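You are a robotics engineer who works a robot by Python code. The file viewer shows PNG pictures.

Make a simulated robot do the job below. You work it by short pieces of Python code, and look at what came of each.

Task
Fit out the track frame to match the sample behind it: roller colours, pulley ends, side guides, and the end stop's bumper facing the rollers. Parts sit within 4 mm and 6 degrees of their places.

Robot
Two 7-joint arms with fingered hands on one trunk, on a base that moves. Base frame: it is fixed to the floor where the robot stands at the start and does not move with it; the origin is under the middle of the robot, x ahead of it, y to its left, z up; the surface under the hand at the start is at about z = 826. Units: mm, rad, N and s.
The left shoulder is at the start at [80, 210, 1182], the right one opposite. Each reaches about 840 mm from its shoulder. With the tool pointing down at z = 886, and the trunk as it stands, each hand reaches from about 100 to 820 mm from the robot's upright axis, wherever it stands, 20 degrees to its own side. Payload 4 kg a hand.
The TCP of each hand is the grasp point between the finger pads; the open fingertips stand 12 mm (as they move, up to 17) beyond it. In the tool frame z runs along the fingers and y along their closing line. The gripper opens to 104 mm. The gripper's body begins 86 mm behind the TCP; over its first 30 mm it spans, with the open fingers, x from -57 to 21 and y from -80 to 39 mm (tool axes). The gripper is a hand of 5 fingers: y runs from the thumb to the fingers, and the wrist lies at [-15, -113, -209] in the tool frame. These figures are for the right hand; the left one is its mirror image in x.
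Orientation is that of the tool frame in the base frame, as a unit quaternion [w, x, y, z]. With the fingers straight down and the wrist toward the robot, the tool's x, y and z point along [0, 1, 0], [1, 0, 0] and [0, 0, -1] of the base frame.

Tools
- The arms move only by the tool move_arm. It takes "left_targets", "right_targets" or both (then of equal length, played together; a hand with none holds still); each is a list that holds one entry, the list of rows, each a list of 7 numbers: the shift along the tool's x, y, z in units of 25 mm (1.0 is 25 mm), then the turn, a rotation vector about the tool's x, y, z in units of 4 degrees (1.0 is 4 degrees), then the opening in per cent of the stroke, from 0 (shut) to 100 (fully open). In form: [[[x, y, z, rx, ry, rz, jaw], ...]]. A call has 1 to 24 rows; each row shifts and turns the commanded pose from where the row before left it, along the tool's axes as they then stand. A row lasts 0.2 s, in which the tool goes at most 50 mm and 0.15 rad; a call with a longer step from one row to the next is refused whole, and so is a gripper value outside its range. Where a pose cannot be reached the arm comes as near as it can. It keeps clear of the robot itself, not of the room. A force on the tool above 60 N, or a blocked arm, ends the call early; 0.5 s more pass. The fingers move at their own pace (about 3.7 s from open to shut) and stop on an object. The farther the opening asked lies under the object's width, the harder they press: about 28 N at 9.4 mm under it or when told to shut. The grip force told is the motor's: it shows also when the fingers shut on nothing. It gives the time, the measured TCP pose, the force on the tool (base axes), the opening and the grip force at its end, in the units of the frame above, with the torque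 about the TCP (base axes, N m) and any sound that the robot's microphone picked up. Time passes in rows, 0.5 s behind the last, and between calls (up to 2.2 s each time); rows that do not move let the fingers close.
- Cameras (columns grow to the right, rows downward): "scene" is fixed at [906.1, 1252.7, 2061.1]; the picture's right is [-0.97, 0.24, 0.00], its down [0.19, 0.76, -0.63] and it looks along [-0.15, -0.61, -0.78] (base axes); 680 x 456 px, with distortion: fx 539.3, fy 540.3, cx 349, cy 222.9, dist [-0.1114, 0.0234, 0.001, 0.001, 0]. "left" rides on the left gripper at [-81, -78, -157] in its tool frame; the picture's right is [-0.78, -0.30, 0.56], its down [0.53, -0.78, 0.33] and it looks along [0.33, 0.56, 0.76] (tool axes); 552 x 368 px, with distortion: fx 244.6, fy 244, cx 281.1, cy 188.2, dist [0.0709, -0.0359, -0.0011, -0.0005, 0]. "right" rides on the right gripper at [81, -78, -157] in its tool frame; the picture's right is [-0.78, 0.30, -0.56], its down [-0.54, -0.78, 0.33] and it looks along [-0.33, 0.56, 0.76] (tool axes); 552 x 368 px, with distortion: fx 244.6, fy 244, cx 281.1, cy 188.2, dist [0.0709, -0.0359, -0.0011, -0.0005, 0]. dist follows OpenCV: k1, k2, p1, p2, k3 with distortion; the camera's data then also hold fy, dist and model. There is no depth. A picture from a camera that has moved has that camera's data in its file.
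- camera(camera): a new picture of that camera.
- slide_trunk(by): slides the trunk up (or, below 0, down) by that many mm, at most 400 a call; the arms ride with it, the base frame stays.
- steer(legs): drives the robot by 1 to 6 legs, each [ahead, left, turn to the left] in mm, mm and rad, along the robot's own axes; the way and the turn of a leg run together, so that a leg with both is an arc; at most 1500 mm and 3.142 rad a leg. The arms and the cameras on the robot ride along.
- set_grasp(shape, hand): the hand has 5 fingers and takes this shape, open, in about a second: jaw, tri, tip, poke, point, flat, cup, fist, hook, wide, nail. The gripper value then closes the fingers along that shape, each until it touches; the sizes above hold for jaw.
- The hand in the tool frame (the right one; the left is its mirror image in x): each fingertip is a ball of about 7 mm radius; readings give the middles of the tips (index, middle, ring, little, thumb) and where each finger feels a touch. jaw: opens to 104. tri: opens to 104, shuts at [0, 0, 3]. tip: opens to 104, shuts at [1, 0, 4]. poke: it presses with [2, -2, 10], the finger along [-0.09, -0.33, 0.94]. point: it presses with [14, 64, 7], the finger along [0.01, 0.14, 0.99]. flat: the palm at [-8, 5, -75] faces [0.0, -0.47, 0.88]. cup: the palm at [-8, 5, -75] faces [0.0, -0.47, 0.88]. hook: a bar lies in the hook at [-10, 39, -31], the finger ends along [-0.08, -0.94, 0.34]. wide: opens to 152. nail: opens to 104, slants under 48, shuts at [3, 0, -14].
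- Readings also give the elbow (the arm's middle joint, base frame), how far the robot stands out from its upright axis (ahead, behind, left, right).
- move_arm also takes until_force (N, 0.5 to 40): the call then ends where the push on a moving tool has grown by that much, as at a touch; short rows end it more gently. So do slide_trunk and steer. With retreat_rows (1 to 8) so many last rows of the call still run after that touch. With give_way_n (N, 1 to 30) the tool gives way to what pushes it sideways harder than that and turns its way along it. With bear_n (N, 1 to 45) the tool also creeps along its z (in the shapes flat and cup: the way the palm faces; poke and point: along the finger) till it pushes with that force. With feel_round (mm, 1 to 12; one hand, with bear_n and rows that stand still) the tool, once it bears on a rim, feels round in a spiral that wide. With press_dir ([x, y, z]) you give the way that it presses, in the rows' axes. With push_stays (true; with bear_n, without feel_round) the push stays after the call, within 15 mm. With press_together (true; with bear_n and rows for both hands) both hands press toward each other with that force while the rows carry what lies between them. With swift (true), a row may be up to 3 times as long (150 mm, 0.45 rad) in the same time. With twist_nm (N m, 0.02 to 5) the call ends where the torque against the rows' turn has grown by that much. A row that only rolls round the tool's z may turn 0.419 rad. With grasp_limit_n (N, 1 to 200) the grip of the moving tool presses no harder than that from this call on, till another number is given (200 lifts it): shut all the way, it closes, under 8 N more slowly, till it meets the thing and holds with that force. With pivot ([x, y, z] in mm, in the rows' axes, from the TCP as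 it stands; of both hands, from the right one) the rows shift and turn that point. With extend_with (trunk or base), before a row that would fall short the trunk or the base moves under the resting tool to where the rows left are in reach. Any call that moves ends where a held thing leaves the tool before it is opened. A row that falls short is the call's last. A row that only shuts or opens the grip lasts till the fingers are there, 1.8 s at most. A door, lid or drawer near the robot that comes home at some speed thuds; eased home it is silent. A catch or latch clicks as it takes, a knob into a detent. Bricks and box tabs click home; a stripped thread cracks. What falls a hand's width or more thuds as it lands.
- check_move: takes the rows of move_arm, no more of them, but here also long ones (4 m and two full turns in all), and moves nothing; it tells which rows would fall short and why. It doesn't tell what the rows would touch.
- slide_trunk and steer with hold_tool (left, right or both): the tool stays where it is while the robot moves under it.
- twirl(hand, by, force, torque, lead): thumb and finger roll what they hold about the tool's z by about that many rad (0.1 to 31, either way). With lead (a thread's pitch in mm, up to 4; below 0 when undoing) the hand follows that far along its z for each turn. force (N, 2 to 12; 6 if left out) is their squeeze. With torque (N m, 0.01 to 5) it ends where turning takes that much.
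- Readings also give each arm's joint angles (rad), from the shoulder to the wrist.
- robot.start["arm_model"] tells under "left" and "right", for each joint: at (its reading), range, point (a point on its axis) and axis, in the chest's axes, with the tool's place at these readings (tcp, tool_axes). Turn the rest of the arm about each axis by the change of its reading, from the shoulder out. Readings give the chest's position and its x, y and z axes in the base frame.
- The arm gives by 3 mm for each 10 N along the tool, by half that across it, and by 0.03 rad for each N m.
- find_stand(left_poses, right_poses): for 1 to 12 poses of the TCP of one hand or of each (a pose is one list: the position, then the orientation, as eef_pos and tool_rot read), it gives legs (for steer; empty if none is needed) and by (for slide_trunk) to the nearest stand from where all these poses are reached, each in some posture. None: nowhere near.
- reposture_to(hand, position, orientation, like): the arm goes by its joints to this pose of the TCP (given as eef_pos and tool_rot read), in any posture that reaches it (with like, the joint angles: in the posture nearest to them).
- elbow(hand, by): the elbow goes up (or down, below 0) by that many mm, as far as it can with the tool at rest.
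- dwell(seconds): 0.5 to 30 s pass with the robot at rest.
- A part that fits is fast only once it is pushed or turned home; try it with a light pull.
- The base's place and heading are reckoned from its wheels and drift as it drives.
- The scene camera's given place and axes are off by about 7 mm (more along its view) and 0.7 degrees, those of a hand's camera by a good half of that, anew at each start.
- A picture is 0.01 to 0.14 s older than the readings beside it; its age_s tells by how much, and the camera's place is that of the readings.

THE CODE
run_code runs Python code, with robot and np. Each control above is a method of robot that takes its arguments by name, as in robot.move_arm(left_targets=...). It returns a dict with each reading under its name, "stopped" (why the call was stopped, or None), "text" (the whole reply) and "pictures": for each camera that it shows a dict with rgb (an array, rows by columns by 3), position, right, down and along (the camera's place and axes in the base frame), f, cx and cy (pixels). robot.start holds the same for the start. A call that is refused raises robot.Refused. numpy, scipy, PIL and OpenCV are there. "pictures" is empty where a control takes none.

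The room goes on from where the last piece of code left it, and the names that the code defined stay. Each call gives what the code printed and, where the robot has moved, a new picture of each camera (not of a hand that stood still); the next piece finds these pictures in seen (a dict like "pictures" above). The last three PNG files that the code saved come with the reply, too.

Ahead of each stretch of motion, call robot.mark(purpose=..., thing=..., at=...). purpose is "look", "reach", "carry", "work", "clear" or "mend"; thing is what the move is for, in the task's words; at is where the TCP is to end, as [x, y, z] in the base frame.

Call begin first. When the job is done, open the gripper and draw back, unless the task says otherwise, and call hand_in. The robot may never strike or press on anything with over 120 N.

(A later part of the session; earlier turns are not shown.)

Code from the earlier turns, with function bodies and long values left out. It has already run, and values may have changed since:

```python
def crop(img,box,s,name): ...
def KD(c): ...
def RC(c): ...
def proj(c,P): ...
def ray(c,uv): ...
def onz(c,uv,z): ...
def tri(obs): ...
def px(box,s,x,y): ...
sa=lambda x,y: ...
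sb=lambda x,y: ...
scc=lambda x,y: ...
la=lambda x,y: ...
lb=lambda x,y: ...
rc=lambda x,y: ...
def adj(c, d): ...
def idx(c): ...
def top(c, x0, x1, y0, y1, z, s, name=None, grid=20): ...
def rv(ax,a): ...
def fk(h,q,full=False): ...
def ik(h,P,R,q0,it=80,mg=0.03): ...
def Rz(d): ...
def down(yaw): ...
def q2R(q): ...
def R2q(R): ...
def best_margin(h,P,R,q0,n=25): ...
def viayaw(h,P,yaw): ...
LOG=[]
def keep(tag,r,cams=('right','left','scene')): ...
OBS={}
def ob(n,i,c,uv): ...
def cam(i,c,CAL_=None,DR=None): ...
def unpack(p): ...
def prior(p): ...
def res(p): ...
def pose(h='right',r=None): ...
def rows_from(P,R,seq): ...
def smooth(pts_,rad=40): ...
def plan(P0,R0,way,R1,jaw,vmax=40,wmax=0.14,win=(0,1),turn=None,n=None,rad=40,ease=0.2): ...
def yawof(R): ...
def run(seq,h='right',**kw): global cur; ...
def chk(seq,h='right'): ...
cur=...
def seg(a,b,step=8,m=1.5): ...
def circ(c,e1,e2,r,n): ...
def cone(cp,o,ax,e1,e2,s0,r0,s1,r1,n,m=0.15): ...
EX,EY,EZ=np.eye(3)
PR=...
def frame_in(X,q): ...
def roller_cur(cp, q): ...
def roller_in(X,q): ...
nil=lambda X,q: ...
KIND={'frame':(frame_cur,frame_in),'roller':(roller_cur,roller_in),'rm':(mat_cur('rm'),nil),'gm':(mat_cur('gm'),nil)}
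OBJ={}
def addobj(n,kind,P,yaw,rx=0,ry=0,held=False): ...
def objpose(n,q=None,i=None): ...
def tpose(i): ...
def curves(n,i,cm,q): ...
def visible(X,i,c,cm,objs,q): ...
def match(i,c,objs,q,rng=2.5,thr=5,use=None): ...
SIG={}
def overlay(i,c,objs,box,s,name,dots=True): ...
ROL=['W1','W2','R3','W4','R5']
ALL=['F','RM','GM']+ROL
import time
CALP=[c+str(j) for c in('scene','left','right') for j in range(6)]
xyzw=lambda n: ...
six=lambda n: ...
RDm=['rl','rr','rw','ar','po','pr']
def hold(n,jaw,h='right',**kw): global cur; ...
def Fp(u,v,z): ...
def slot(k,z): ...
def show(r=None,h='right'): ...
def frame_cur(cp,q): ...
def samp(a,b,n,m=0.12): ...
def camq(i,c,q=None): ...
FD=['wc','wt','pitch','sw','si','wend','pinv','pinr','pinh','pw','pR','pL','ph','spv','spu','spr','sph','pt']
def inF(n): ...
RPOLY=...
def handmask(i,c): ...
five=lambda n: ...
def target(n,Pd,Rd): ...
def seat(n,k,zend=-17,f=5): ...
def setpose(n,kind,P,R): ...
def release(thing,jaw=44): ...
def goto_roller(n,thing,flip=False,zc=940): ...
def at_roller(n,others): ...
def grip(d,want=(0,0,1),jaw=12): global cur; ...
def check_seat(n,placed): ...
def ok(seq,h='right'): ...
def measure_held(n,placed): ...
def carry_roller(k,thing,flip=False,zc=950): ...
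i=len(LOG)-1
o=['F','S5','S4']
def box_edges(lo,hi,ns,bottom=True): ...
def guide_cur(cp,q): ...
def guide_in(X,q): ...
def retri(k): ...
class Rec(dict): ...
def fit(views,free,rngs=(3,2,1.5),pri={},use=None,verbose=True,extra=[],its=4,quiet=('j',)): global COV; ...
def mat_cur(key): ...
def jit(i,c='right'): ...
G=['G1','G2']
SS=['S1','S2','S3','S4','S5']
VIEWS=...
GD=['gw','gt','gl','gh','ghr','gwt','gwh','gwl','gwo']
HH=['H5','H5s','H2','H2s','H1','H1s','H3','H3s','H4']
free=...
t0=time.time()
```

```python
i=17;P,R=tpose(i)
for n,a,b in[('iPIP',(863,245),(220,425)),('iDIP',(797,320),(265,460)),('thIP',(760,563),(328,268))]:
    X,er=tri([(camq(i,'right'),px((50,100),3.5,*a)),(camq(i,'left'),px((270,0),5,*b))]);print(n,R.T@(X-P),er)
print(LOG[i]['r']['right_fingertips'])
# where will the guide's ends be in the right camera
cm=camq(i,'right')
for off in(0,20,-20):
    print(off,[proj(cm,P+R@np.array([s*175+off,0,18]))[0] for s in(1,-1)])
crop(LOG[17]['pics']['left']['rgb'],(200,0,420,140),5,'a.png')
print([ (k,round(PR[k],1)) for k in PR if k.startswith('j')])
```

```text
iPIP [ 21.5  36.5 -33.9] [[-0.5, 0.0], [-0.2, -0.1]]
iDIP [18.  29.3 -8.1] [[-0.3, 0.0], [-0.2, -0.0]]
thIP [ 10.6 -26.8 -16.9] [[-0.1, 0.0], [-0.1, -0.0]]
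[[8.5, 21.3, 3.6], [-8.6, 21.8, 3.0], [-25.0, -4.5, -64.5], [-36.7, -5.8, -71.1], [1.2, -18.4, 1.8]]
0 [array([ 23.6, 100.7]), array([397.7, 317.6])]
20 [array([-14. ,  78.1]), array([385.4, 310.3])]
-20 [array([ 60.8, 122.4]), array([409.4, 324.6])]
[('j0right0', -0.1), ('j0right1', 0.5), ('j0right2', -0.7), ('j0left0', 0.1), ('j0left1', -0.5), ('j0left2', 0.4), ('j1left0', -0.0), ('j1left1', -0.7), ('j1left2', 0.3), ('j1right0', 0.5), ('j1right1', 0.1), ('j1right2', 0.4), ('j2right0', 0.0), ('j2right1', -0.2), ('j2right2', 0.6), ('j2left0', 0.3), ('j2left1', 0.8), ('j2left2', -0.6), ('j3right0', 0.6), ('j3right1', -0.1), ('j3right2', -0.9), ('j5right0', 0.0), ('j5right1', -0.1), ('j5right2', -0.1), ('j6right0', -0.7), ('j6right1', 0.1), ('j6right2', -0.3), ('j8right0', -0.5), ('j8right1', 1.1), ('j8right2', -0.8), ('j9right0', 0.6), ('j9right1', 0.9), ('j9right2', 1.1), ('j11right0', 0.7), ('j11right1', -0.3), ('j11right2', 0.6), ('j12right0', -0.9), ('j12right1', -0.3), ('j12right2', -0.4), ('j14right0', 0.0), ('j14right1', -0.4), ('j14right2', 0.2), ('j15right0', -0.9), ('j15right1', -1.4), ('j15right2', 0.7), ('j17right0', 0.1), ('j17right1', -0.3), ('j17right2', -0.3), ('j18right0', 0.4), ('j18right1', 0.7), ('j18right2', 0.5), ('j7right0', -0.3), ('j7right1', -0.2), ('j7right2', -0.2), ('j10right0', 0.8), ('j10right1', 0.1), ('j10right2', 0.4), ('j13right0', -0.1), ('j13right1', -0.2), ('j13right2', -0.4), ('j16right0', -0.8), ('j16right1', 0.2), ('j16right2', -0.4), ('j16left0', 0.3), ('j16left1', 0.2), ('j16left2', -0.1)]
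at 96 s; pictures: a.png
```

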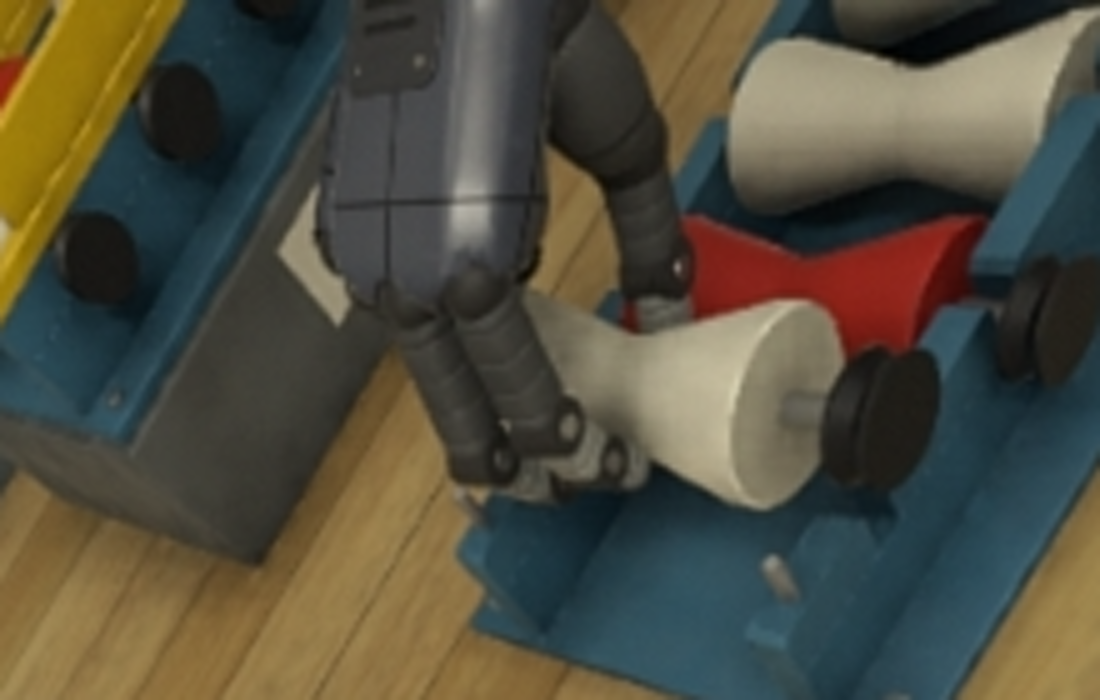

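```python
PR.update(gwo=0.,gh=175.,pinv=175.,pitch=70.,wc=65.)
release('white roller',42)
P,R=pose();g,RG=objpose('G2')
robot.mark(purpose='reach',thing='side guide',at=[g[0],g[1],850])
way=[(P[0],P[1],945),(g[0]+1,g[1],945),(g[0]+1,g[1],882)];L=smooth([P]+way)[1]
seq=plan(P,R,way,down(PR['G2.yaw']),lambda u:42 if u*L<70 else 16,win=(50/L,1-40/L))
if ok(seq):
    run(seq);e=keep('hoverG2',cur);i=len(LOG)-1
    fit([(i,'right',G+['GM'])],jit(i),pri={k:(0,1.5) for k in jit(i)})
    overlay(i,'right',G+['GM'],(0,0,420,368),3,'a.png');print(cur['right_fingertips'])
```

```text
t 97.7 stop None P [628.1 779.1 861.8] yaw 87.14 z [-0.024, -0.003, -1.0] F [-0.04, -0.51, 0.15] M [0.03, 0.05, -0.02] w 44.6 gf 0.1
   q [-0.48, 1.36, -1.52, 0.59, 1.77, -0.86, -0.58] elb [521.6, 390.3, 1114.5] touch None {}
t 104.2 stop None P [818.4 117.9 879.8] yaw -3.56 z [-0.004, 0.007, -1.0] F [0.8, -1.1, 0.2] M [0.01, 0.02, 0.03] w 18.0 gf 0.0
   q [0.91, 1.53, -1.84, 1.14, 1.38, -0.7, 0.45] elb [426.5, 19.3, 1170.4] touch None {}
r19/G1:167,0.31 r19/G2:122,0.29 r19/GM:18,0.14
j19right0 0.94(0.04), j19right1 0.26(0.11), j19right2 1.01(0.13)
[[8.2, 16.0, 3.9], [-9.6, 14.5, 3.4], [-24.5, -6.9, -55.5], [-36.9, -7.5, -62.1], [-0.4, -15.6, 3.7]]
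at 104 s; pictures: scene, right, a.png
```

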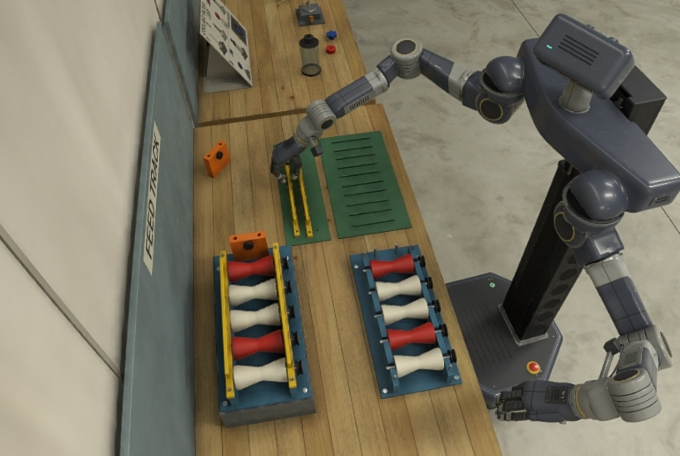

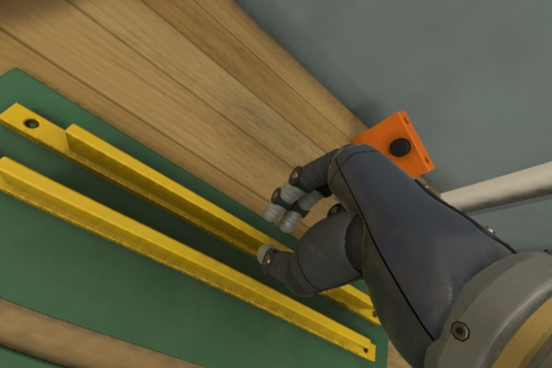

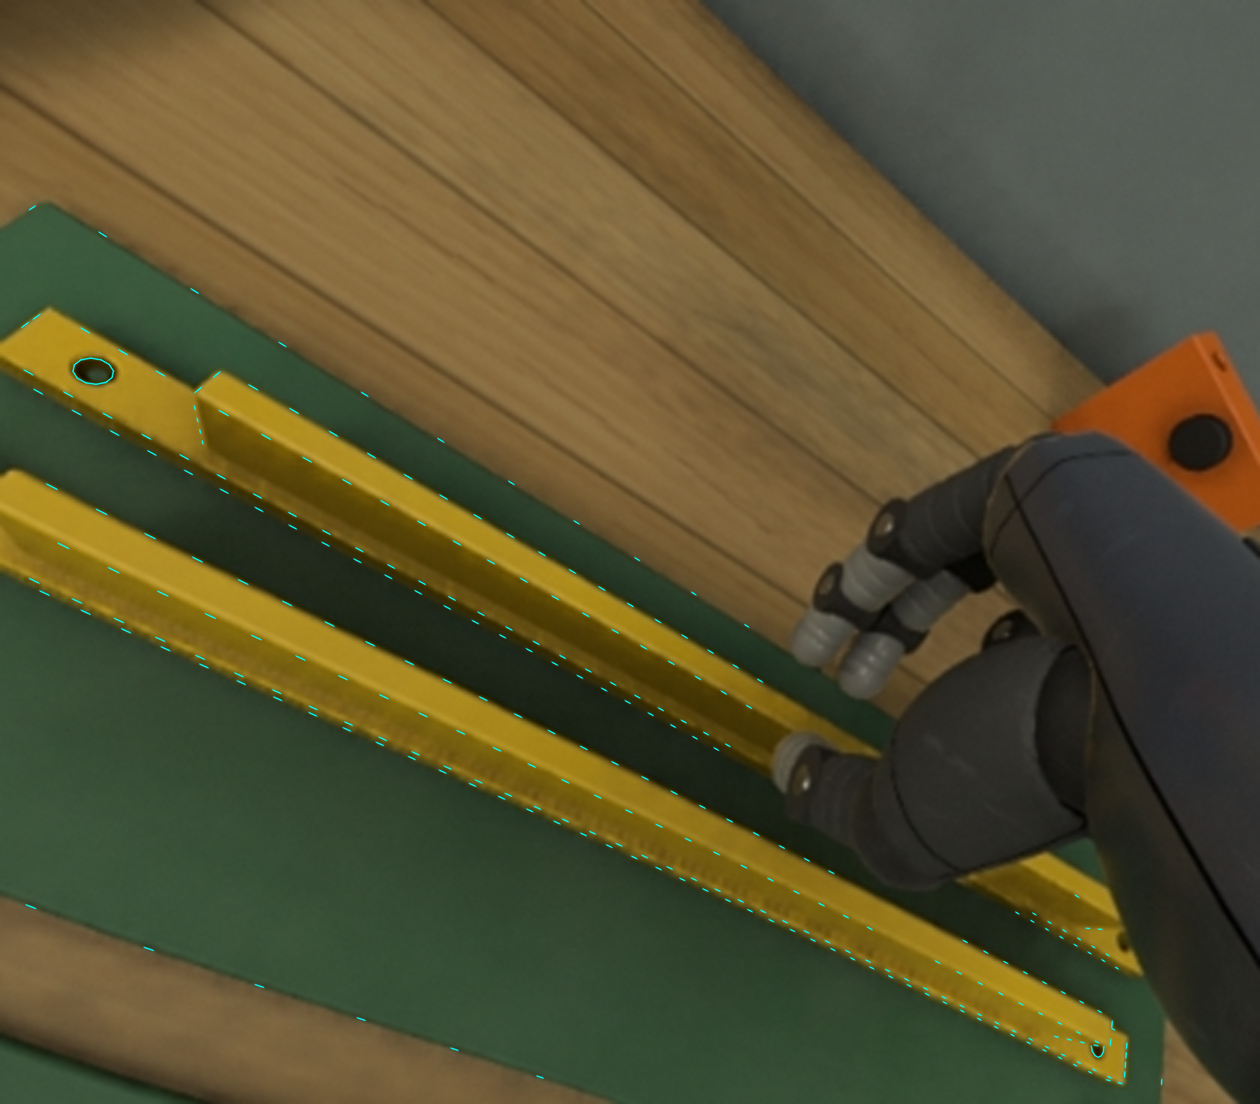

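```python
VIEWS.append((19,'right',G+['GM']))
GD=['gw','gt','gl','ghr','gwt','gwh','gwl']
fit(VIEWS,sum([xyzw(n) for n in G],[])+GD+sum([jit(v[0],v[1]) for v in VIEWS if v[0] in(19,)],[]),use=G+['GM'],rngs=(2,1.5),verbose=True)
def tpj(i=None):
    i=len(LOG)-1 if i is None else i
    P,R=tpose(i);return P+[PR.get('j%dright%d'%(i,k),0) for k in range(3)],R
def run_from(P,R,seq,**kw):
    global cur
    cur=robot.move_arm(right_targets=[rows_from(P,R,seq)],**kw);show()
P,R=tpj();g,RG=objpose('G2');print(P-g)
Pt=np.array([g[0]+.5,g[1],850.5])
run_from(P,R,plan(P,R,[Pt+[0,0,22],Pt],down(PR['G2.yaw']),16,vmax=9,win=(0,.3),rad=3),until_force=4)
e=keep('atG2',cur);i=len(LOG)-1
fit([(i,'right',G+['GM'])],jit(i),pri={k:(0,1.5) for k in jit(i)})
P,R=tpj();print('in tool',R.T@(g-P))
overlay(i,'right',G+['GM'],(0,0,420,368),3,'a.png')
```

```text
s0/GM:59,0.13 s0/G1:260,0.34 s0/G2:264,0.51 r0/GM:60,0.05 r0/G1:220,0.17 r0/G2:200,0.15 l0/GM:9,0.30 l0/G1:56,0.08 l0/G2:6,0.12 r1/GM:27,0.15 r1/G1:136,0.14 r1/G2:139,0.26 r2/G1:44,0.11 r2/G2:31,0.13 r13/GM:15,0.13 r13/G1:45,0.14 r13/G2:6,0.16 r16/GM:16,0.08 r16/G1:48,0.10 r16/G2:7,0.17 r19/G1:169,0.19 r19/G2:123,0.15 r19/GM:18,0.17
G1.x 782.49(0.06), G1.y 131.40(0.13), G1.z 823.93(0.14), G1.yaw -3.89(0.02), G2.x 818.29(0.08), G2.y 119.59(0.12), G2.z 824.21(0.15), G2.yaw -3.85(0.02), gw 7.32(0.05), gt 8.21(0.10), gl 189.84(0.13), ghr 3.37(0.07), gwt 3.92(0.03), gwh 34.55(0.13), gwl 149.04(0.14), j19right0 0.94(0.07), j19right1 0.36(0.13), j19right2 0.97(0.16)
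[ 1.  -1.3 56.6]
t 106.0 stop None P [817.5 121.1 849.8] yaw -4.13 z [0.001, -0.004, -1.0] F [-0.1, 0.3, 0.3] M [0.0, 0.04, 0.02] w 18.0 gf 0.1
   q [0.9, 1.48, -1.87, 1.12, 1.29, -0.66, 0.52] elb [430.7, 23.7, 1155.2] touch [None, None, None, None, [1.2, -32.2, -12.0]] {}
r20/G1:98,0.53 r20/G2:97,0.11 r20/GM:13,0.21
j20right0 0.35(0.09), j20right1 2.18(0.13), j20right2 -1.86(0.21)
in tool [-3.5  0.7 23.8]
at 106 s; pictures: scene, right, a.png
```

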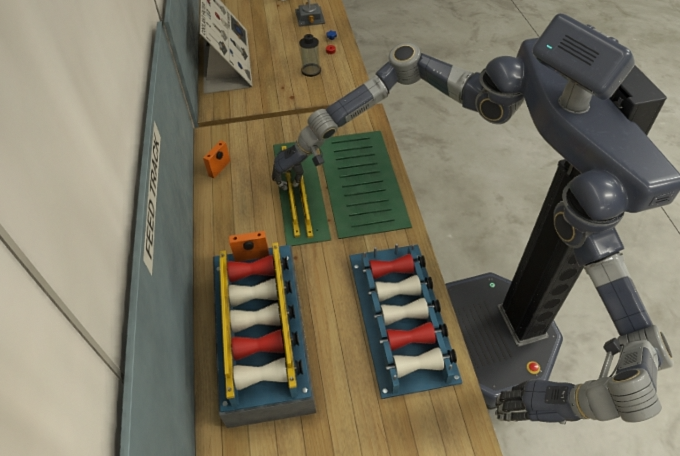

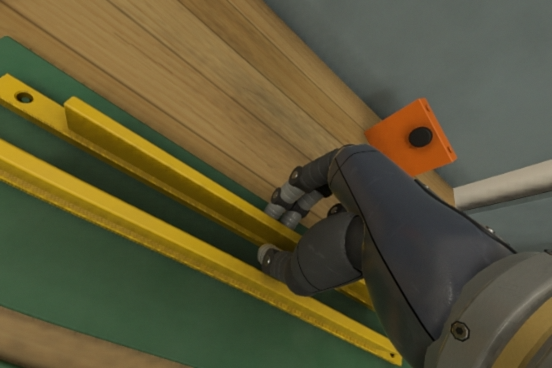

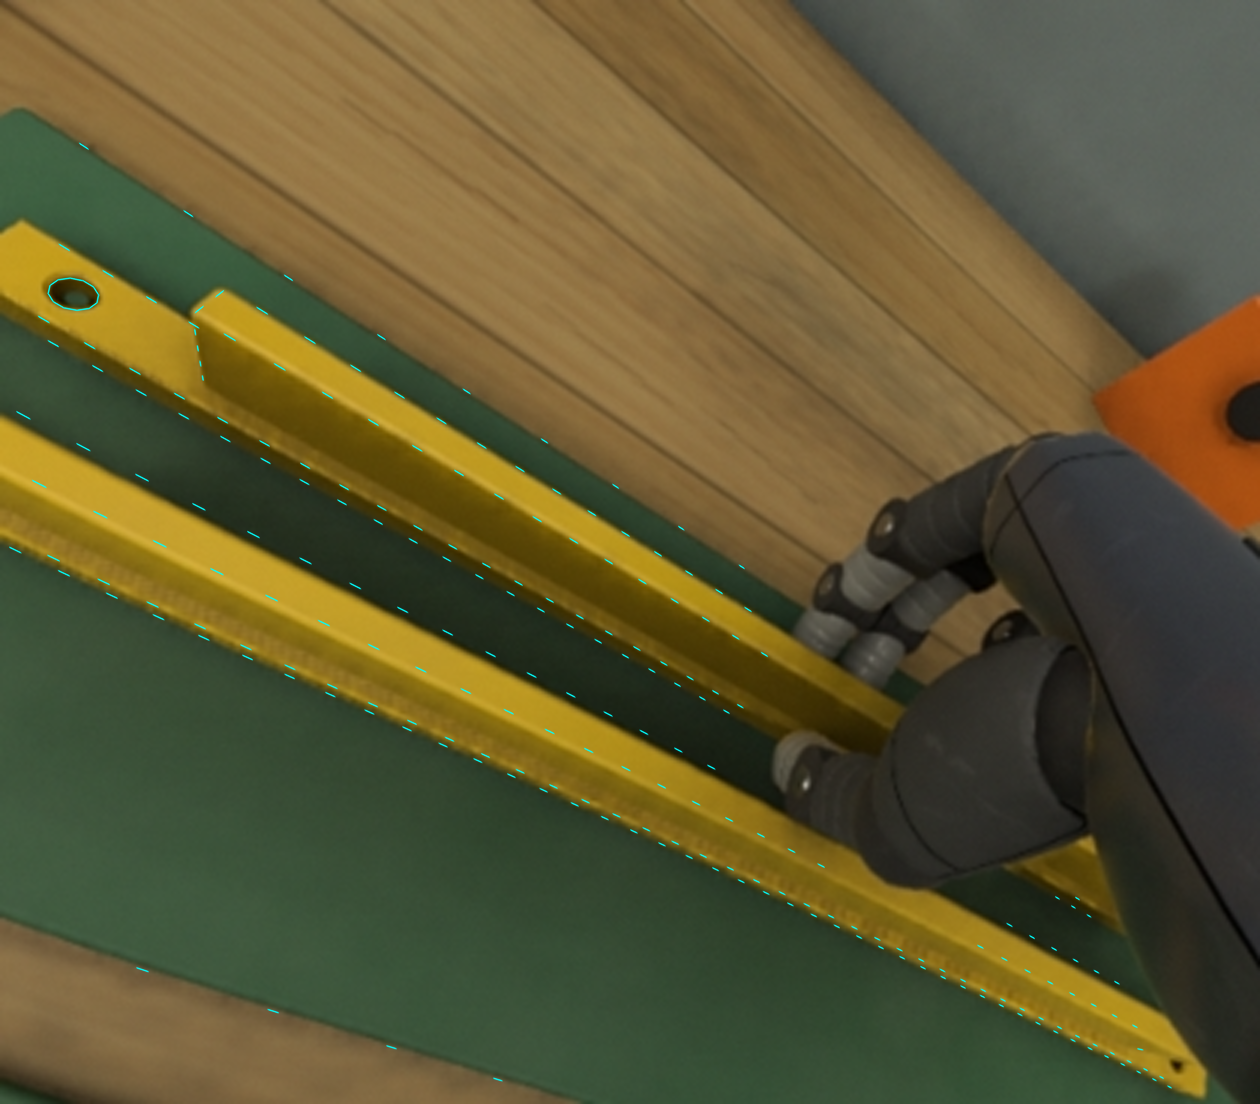

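```python
cur=robot.move_arm(right_targets=[[[-2.5/25,.7/25,-1.5/25,0,0,0,13],[0,0,0,0,0,0,0]]]);show();print(cur['right_fingertips'])
e=keep('gripG2',cur);i=len(LOG)-1
fit([(i,'right',G+['GM'])],jit(i),use=['G1','GM'],pri={k:(0,1.) for k in jit(i)})
setpose('G2a','guide',*objpose('G2'))
fit([(i,'right',['G1','G2a']),(i,'scene',['G1','G2a'])],six('G2a'),use=['G2a'],rngs=(5,3,2,1.5))
P,R=tpj();print('in tool',R.T@(objpose('G2a')[0]-P))
overlay(i,'right',['G1','G2a','GM'],(0,0,420,368),3,'a.png')
```

```text
t 107.4 stop None P [817.9 119.  850.9] yaw -4.13 z [0.001, -0.004, -1.0] F [0.0, -1.2, 0.8] M [0.01, -0.03, 0.03] w 8.2 gf 28.2
   q [0.9, 1.48, -1.87, 1.12, 1.3, -0.66, 0.5] elb [425.2, 26.3, 1156.2] touch [[7.3, 6.0, 1.2], [-5.0, 6.5, 3.2], None, None, [1.2, -1.9, 1.7]] {}
[[6.7, 9.1, 3.7], [-5.9, 10.7, 3.4], [-24.4, -7.3, -61.1], [-36.1, -7.6, -66.5], [1.3, -7.8, 0.9]]
r21/G1:135,0.14 r21/GM:14,0.19
j21right0 0.97(0.08), j21right1 -0.17(0.88), j21right2 -0.94(0.26)
r21/G2a:101,0.10 s21/G2a:122,0.22
G2a.x 817.38(0.28), G2a.y 118.57(0.16), G2a.z 825.41(0.67), G2a.yaw -4.23(0.12), G2a.rx -0.26(0.24), G2a.ry 3.81(0.20)
in tool [-0.3 -1.5 24.6]
at 107 s; pictures: scene, right, a.png
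```

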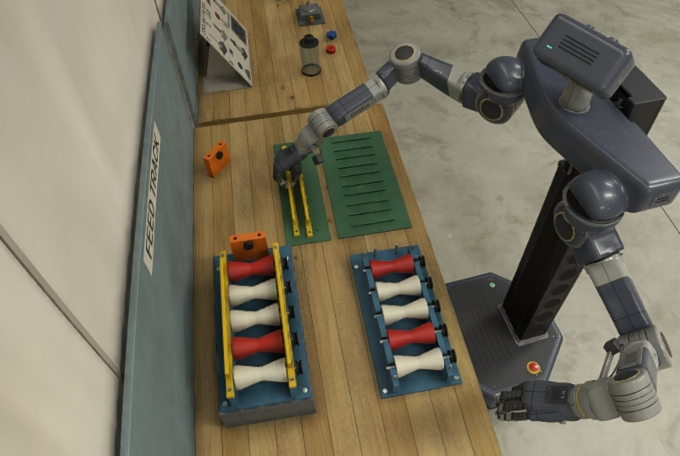

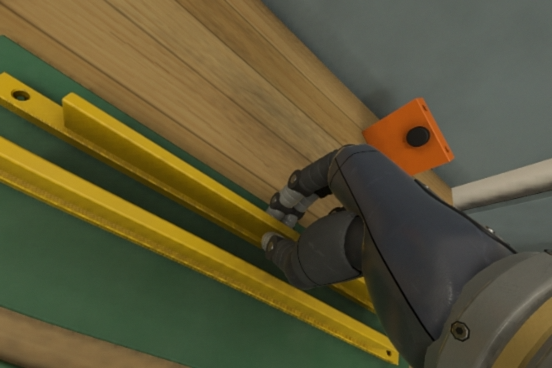

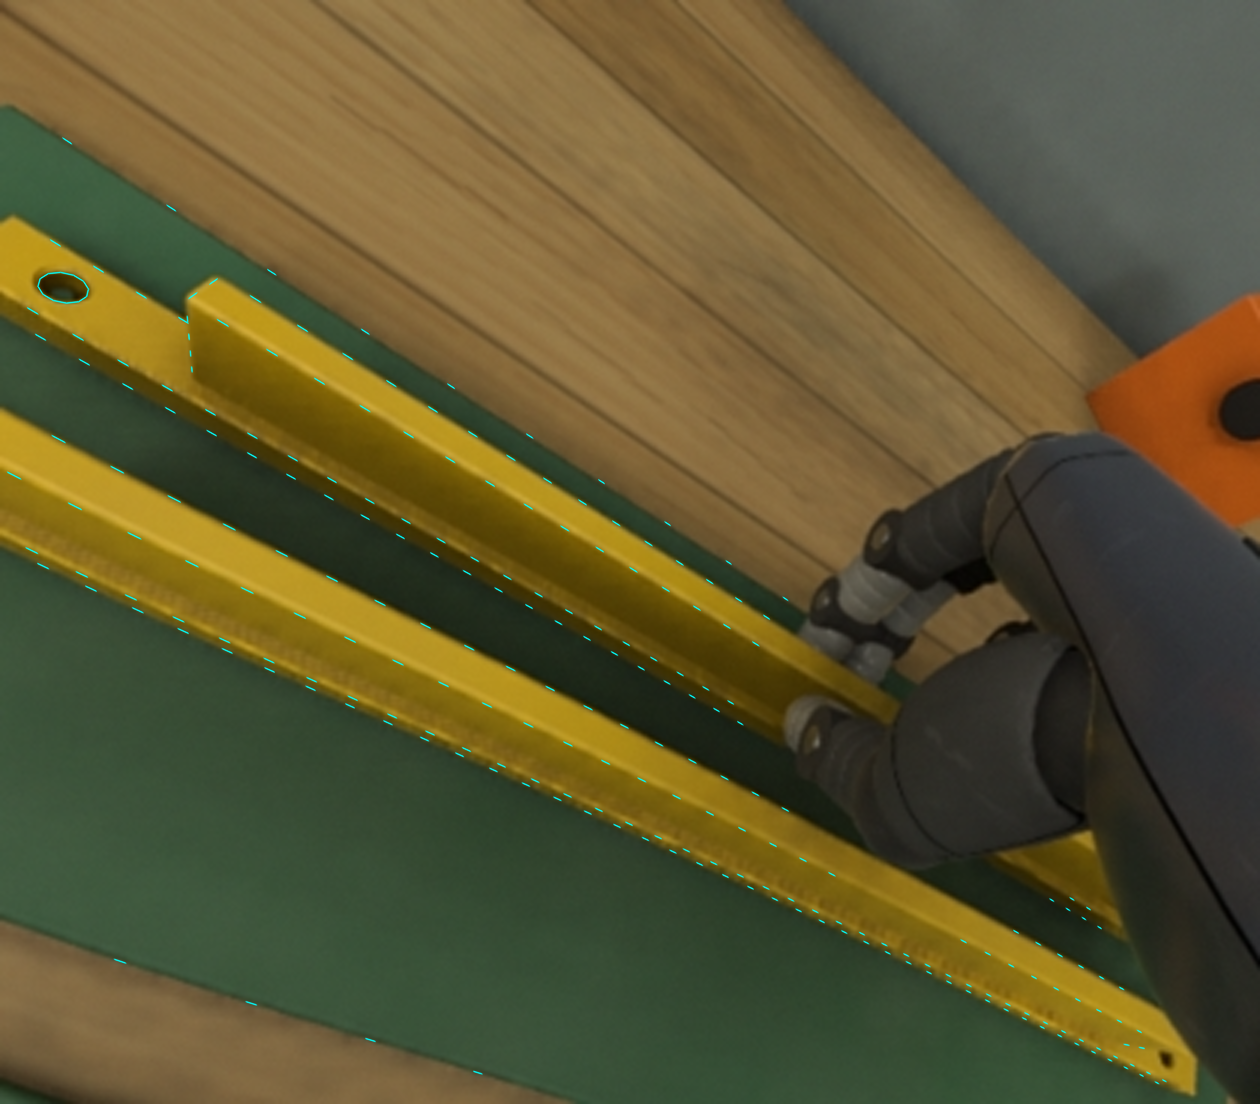

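```python
def target(n,Pd,Rd):
    p,r=objpose(n);P,R=tpj();D=Rd@r.T
    return np.array(Pd)+D@(P-p),D@R
RF=objpose('F')[1]
P1,R1=target('G2a',Fp(65,0,32),RF)
robot.mark(purpose='carry',thing='side guide',at=(P1-[0,0,32]).tolist())
P,R=tpj();way=[(P[0],P[1],955),(P1[0],P1[1]-60,955),P1];L=smooth([P]+way)[1]
seq=plan(P,R,way,R1,0,vmax=34,win=(70/L,.8))
def follow(n,m,i0):
    # carry object n (as in log i0) along with the tool to the newest log entry, as m
    P,R=tpj(i0);Pn,Rn=tpj();p,r=objpose(n);D=Rn@R.T;setpose(m,OBJ[n][0],Pn+D@(p-P),D@r)
print(len(seq))
if ok(seq):
    i0=len(LOG)-1
    run(seq);e=keep('overGf',cur);i=len(LOG)-1
    follow('G2a','Gf',i0);o=['F','Gf']+SS
    overlay(i,'right',o,(0,0,420,368),3,'a.png');overlay(i,'left',o,(260,0,460,170),5,'b.png');overlay(i,'scene',o,(330,220,470,400),6,'c.png')
```

```text
24
t 113.3 stop None P [682.4 632.8 933.2] yaw -3.48 z [0.072, -0.006, -0.997] F [0.0, -0.3, -1.4] M [0.04, 0.0, 0.01] w 8.0 gf 27.5
   q [-0.26, 1.65, -1.83, 1.23, 1.0, -1.39, 1.7] elb [546.6, 333.5, 1203.5] touch [[9.4, 8.2, 3.1], [-6.8, 2.2, 1.0], None, None, [4.7, -3.7, 0.3]] {}
at 113 s; pictures: scene, right, a.png, b.png, c.png
```

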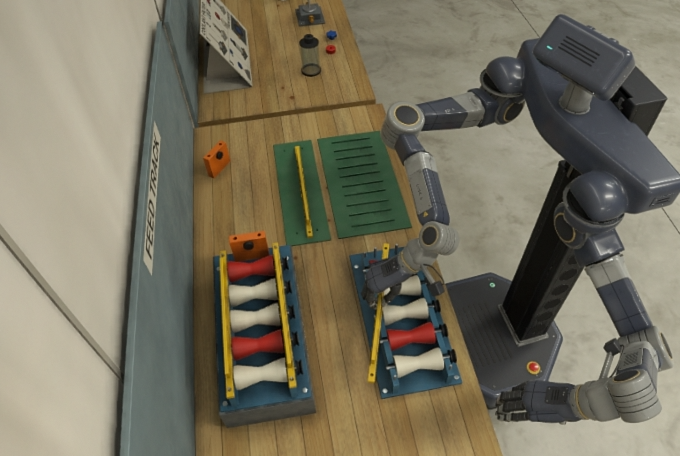

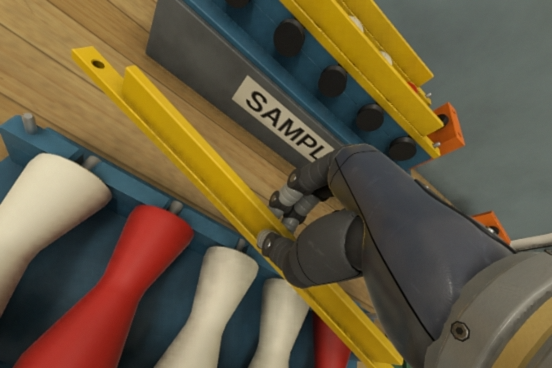

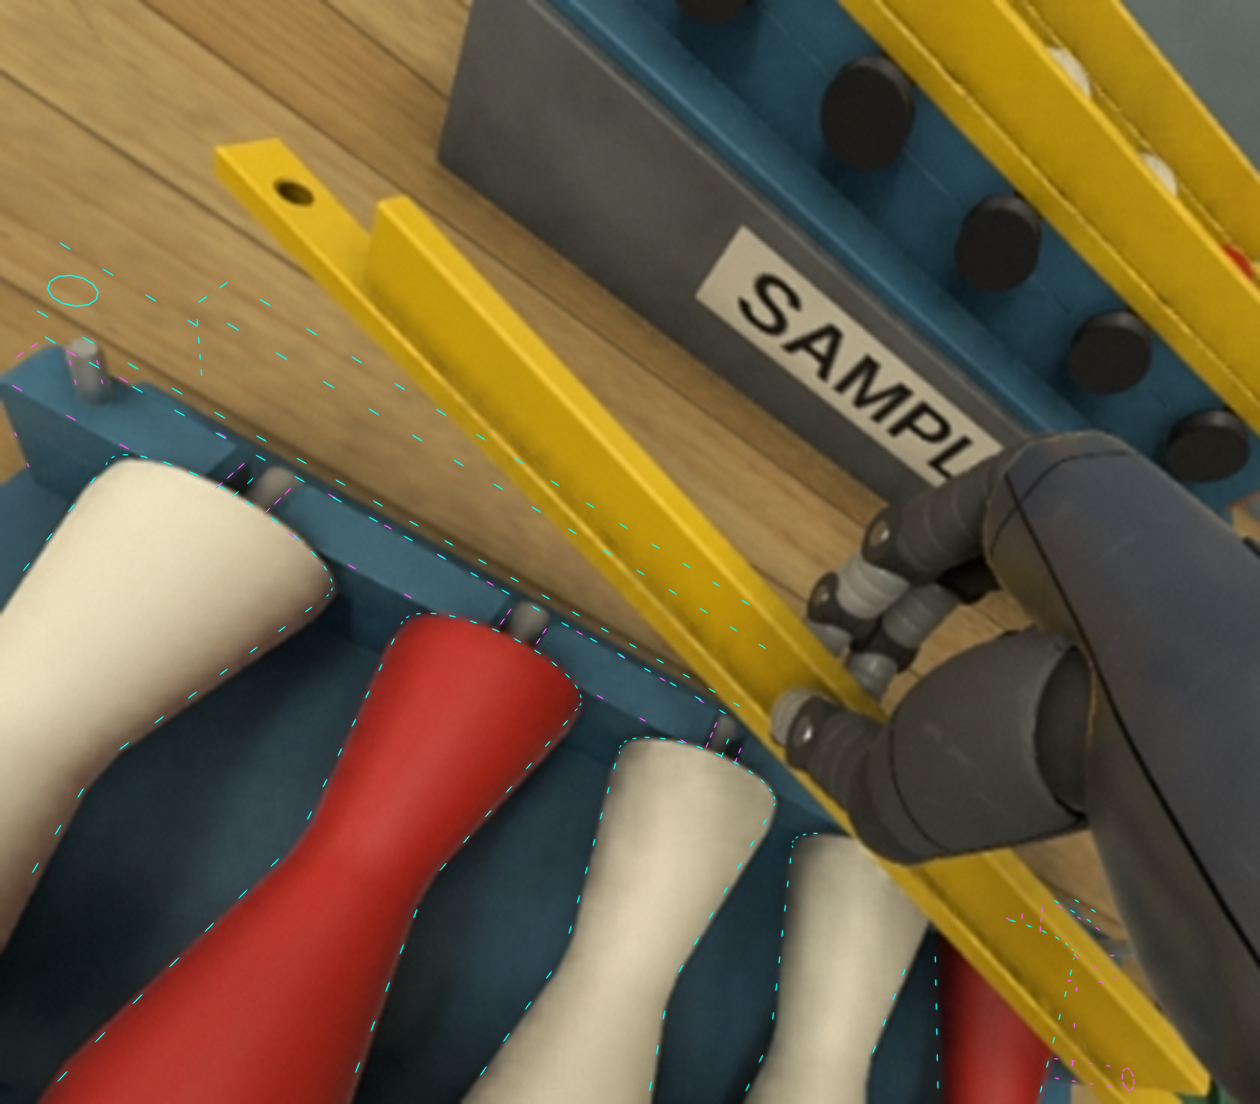

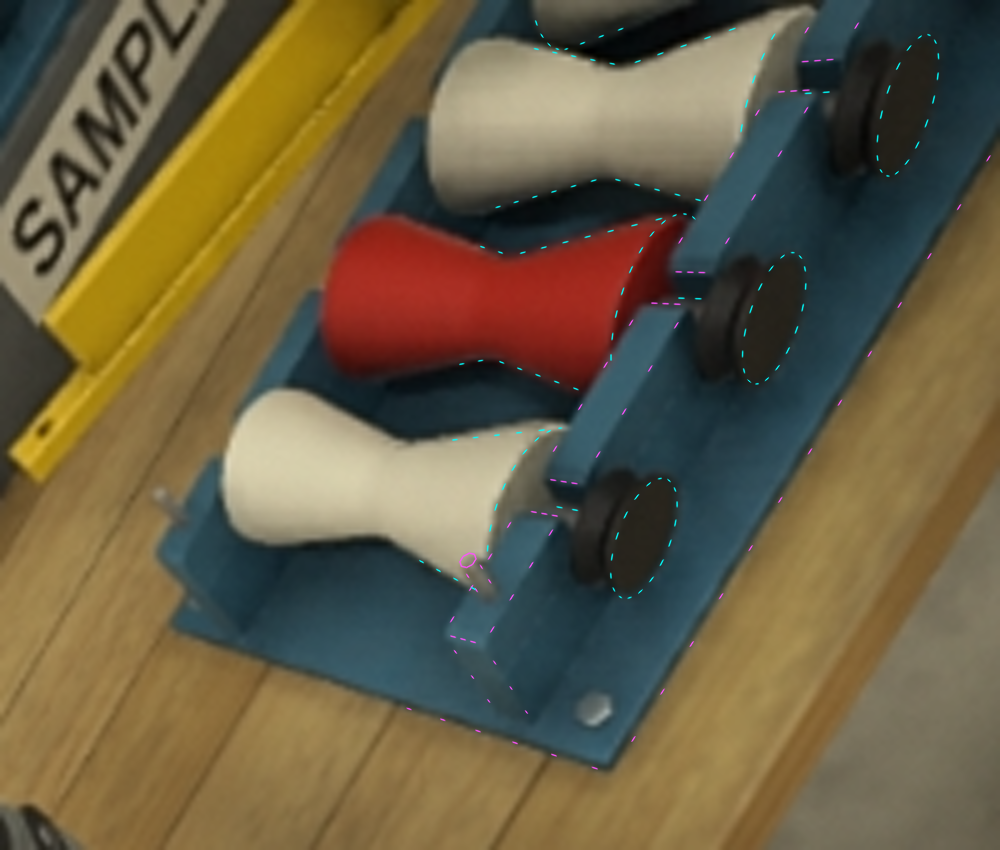

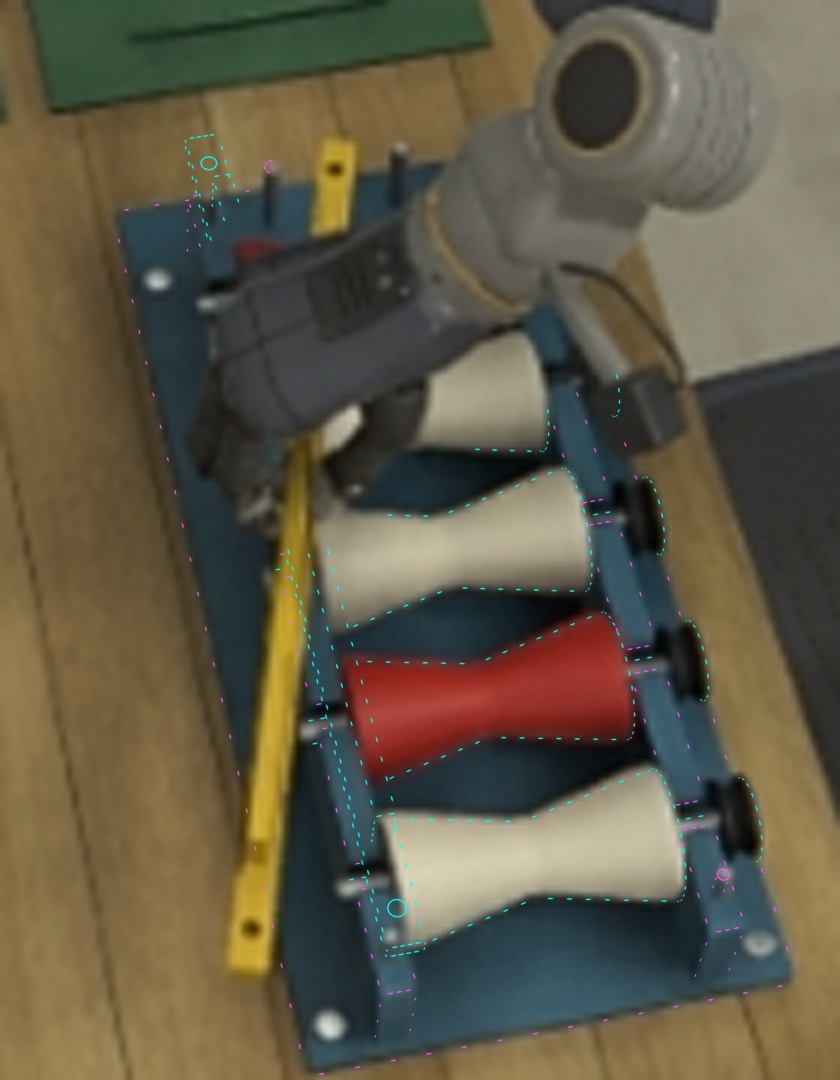

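```python
print(cur['right_fingertips'])
hL,er=tri([(camq(i,'right'),px((0,0),3,293,192)),(camq(i,'left'),px((260,0),5,43,430)),(camq(i,'scene'),px((330,220),6,252,929))]);print(hL,er)
cs=camq(i,'scene');uv=px((330,220),6,335,168)
zs=np.arange(880,940,.5);z=zs[np.argmin([abs(np.linalg.norm(onz(cs,uv,z)-hL)-350) for z in zs])];hR=onz(cs,uv,z);print(hR)
y=(hL-hR)/350;x=np.cross(y,EZ);x/=np.linalg.norm(x);Rg=np.c_[x,y,np.cross(x,y)]
setpose('Gf','guide',(hL+hR)/2-Rg[:,2]*8,Rg)
o=['F','Gf']+SS
for c in('right','left'):fit([(i,c,o)],jit(i,c),use=['F']+SS,pri={k:(0,1.) for k in jit(i,c)})
fit([(i,c,o) for c in('right','left','scene')],six('Gf'),use=['Gf'],rngs=(5,3,2,1.5));print(inF('Gf')[0])
overlay(i,'right',o,(0,0,420,368),3,'a.png')
cur=robot.dwell(seconds=0.5);show();print(cur['right_fingertips'])
e=keep('overGf2',cur);i=len(LOG)-1
for c in('right','left'):fit([(i,c,o)],jit(i,c),use=['F']+SS,pri={k:(0,1.) for k in jit(i,c)},verbose=False)
fit([(i,c,o) for c in('right','left','scene')],six('Gf'),use=['Gf'],rngs=(5,3,2,1.5));print(inF('Gf')[0])
```

```text
[[8.9, 11.4, 2.9], [-7.5, 6.1, 1.8], [-25.1, -3.6, -66.1], [-36.4, -6.2, -70.5], [5.4, -6.9, 0.9]]
[747.7 800.1 911.9] [[-0.6, -0.4], [0.2, -0.3], [-0.1, 0.1]]
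[619.1 474.6 917.5]
r22/F:66,0.27 r22/S1:6,0.32 r22/S2:18,0.48 r22/S3:38,0.41 r22/S4:39,0.51 r22/S5:29,0.93
j22right0 0.58(0.08), j22right1 0.56(0.06), j22right2 -0.42(0.16)
l22/F:85,0.15 l22/S2:9,0.44 l22/S3:49,0.35 l22/S4:47,0.29 l22/S5:36,0.23
j22left0 -0.30(0.22), j22left1 0.13(0.30), j22left2 0.62(0.36)
r22/Gf:127,0.09 s22/Gf:130,0.22
Gf.x 682.56(0.22), Gf.y 637.31(0.18), Gf.z 906.46(0.39), Gf.yaw -21.89(0.09), Gf.rx -0.96(0.15), Gf.ry 1.06(0.20)
[64.6  2.7 30.1]
t 113.8 stop None P [682.4 632.7 933.2] yaw -3.48 z [0.072, -0.006, -0.997] F [-0.1, 0.2, -1.19] M [0.02, -0.02, 0.03] w 8.1 gf 28.6
   q [-0.26, 1.65, -1.83, 1.23, 1.0, -1.39, 1.7] elb [546.6, 333.5, 1203.5] touch [[10.3, 8.1, 2.2], [-5.8, 3.1, 1.2], None, None, [3.3, -3.2, 0.6]] {}
[[8.9, 11.4, 2.9], [-8.7, 7.3, 1.7], [-25.1, -3.6, -66.1], [-36.4, -6.2, -70.5], [5.4, -6.9, 0.9]]
r23/Gf:128,0.10 s23/Gf:131,0.16
Gf.x 683.09(0.21), Gf.y 637.43(0.17), Gf.z 906.17(0.37), Gf.yaw -21.27(0.09), Gf.rx -0.85(0.14), Gf.ry 1.05(0.20)
[65.1  2.9 29.8]
at 114 s; pictures: scene, a.png
```

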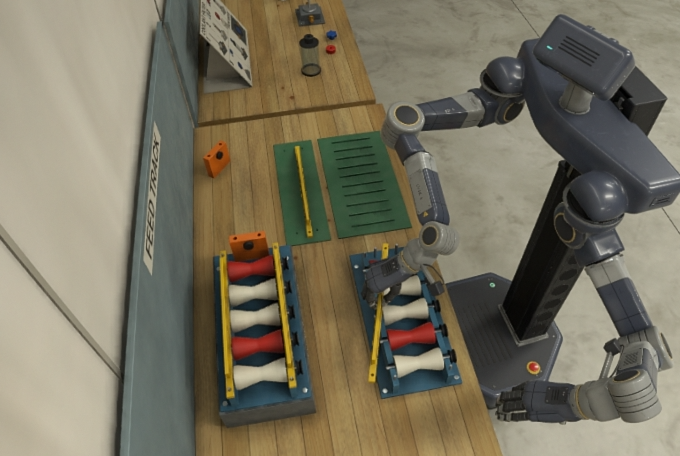

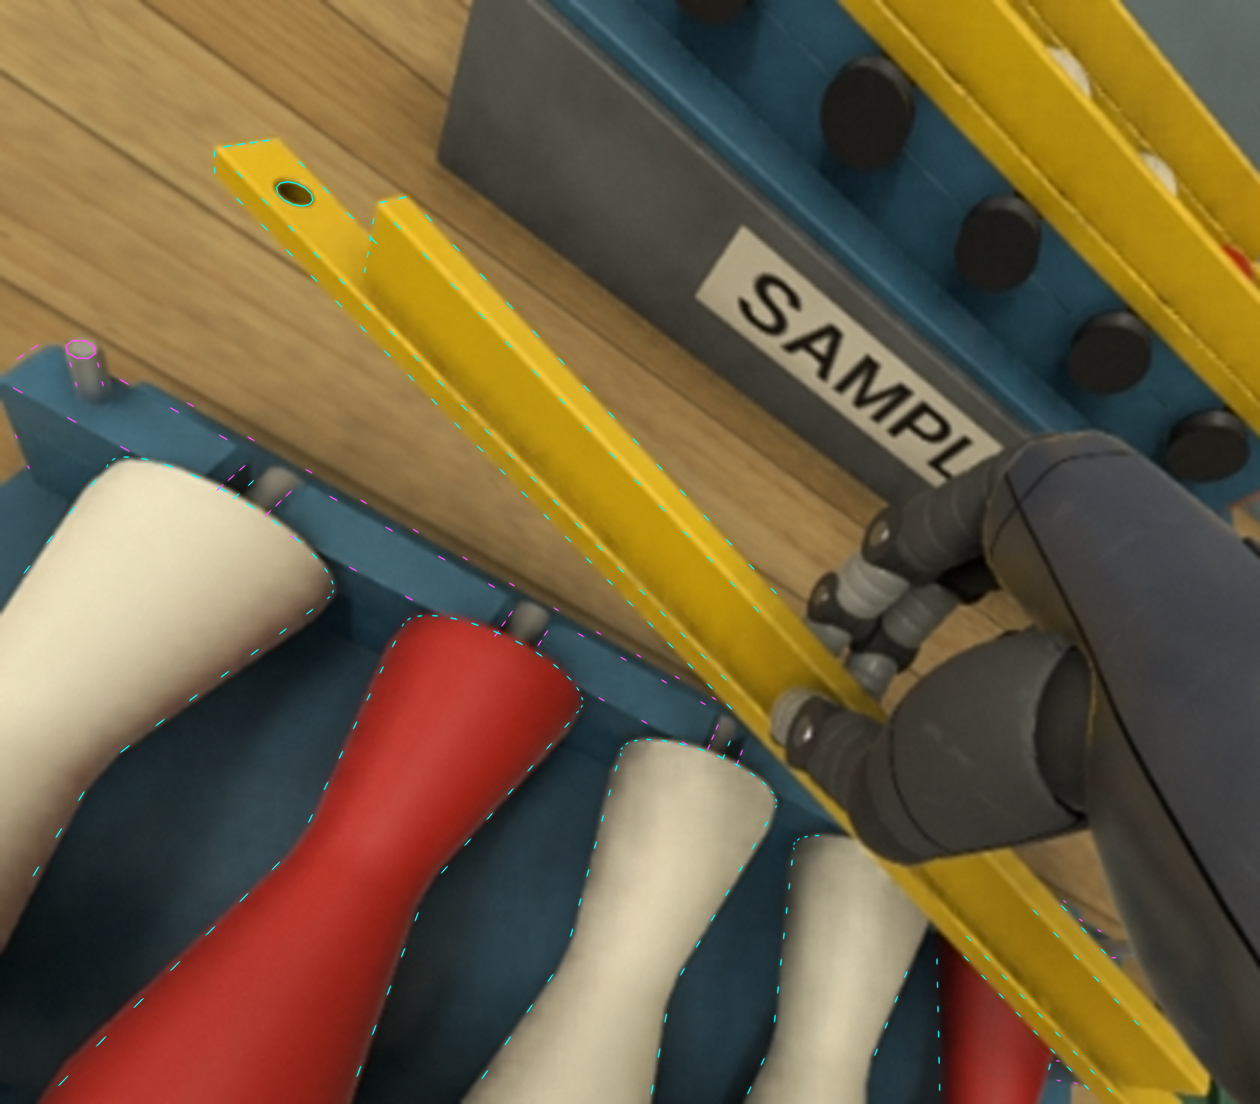

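```python
def meas_guide(n,tag,others=[],rngs=(5,3,2,1.5),verbose=False):
    e=keep(tag,cur);i=len(LOG)-1;o=['F',n]+SS+others
    for c in('right','left'):fit([(i,c,o)],jit(i,c),use=['F']+SS,pri={k:(0,1.) for k in jit(i,c)},verbose=False)
    fit([(i,c,o) for c in('right','left','scene')],six(n),use=[n],rngs=rngs,verbose=verbose)
    p,r=inF(n);print('t',cur['t'],'c',p,'L',p+r[:,1]*175,'R',p-r[:,1]*175,'yaw %.2f pitch %.2f roll %.2f'%(PR[n+'.yaw']-PR['F.yaw'],PR[n+'.rx'],PR[n+'.ry']))
    return i,o
for k in range(4):
    cur=robot.dwell(seconds=0.5);meas_guide('Gf','w');print('    ',[cur['right_fingertips'][j] for j in(0,1,4)],cur['right_gripper_force'])
```

```text
t 114.3 c [65.1  2.8 30. ] L [113.5 170.9  26.7] R [  16.6 -165.4   33.2] yaw -16.08 pitch -1.06 roll 1.01
     [[8.9, 11.4, 2.9], [-8.7, 7.3, 1.7], [5.4, -6.9, 0.9]] 27.7
t 114.8 c [60.9  0.6 35.3] L [108.2 169.   31.1] R [  13.7 -167.8   39.5] yaw -15.63 pitch -1.38 roll -1.85
     [[9.5, 11.1, 3.3], [-9.3, 9.4, 3.0], [1.4, -6.8, 0.3]] 28.4
t 115.3 c [57.6  2.4 38.6] L [107.9 169.6  27.4] R [   7.3 -164.9   49.7] yaw -16.56 pitch -3.66 roll -2.80
     [[9.5, 11.1, 3.3], [-11.7, 8.1, 2.9], [0.4, -7.1, 1.1]] 27.6
t 115.9 c [53.   4.1 45.4] L [107.  169.2  24.3] R [  -1.1 -161.1   66.4] yaw -17.80 pitch -6.91 roll -2.62
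     [[9.5, 11.1, 3.3], [-12.1, 9.0, 2.9], [0.2, -7.0, 0.7]] 28.4
at 116 s; pictures: scene
```

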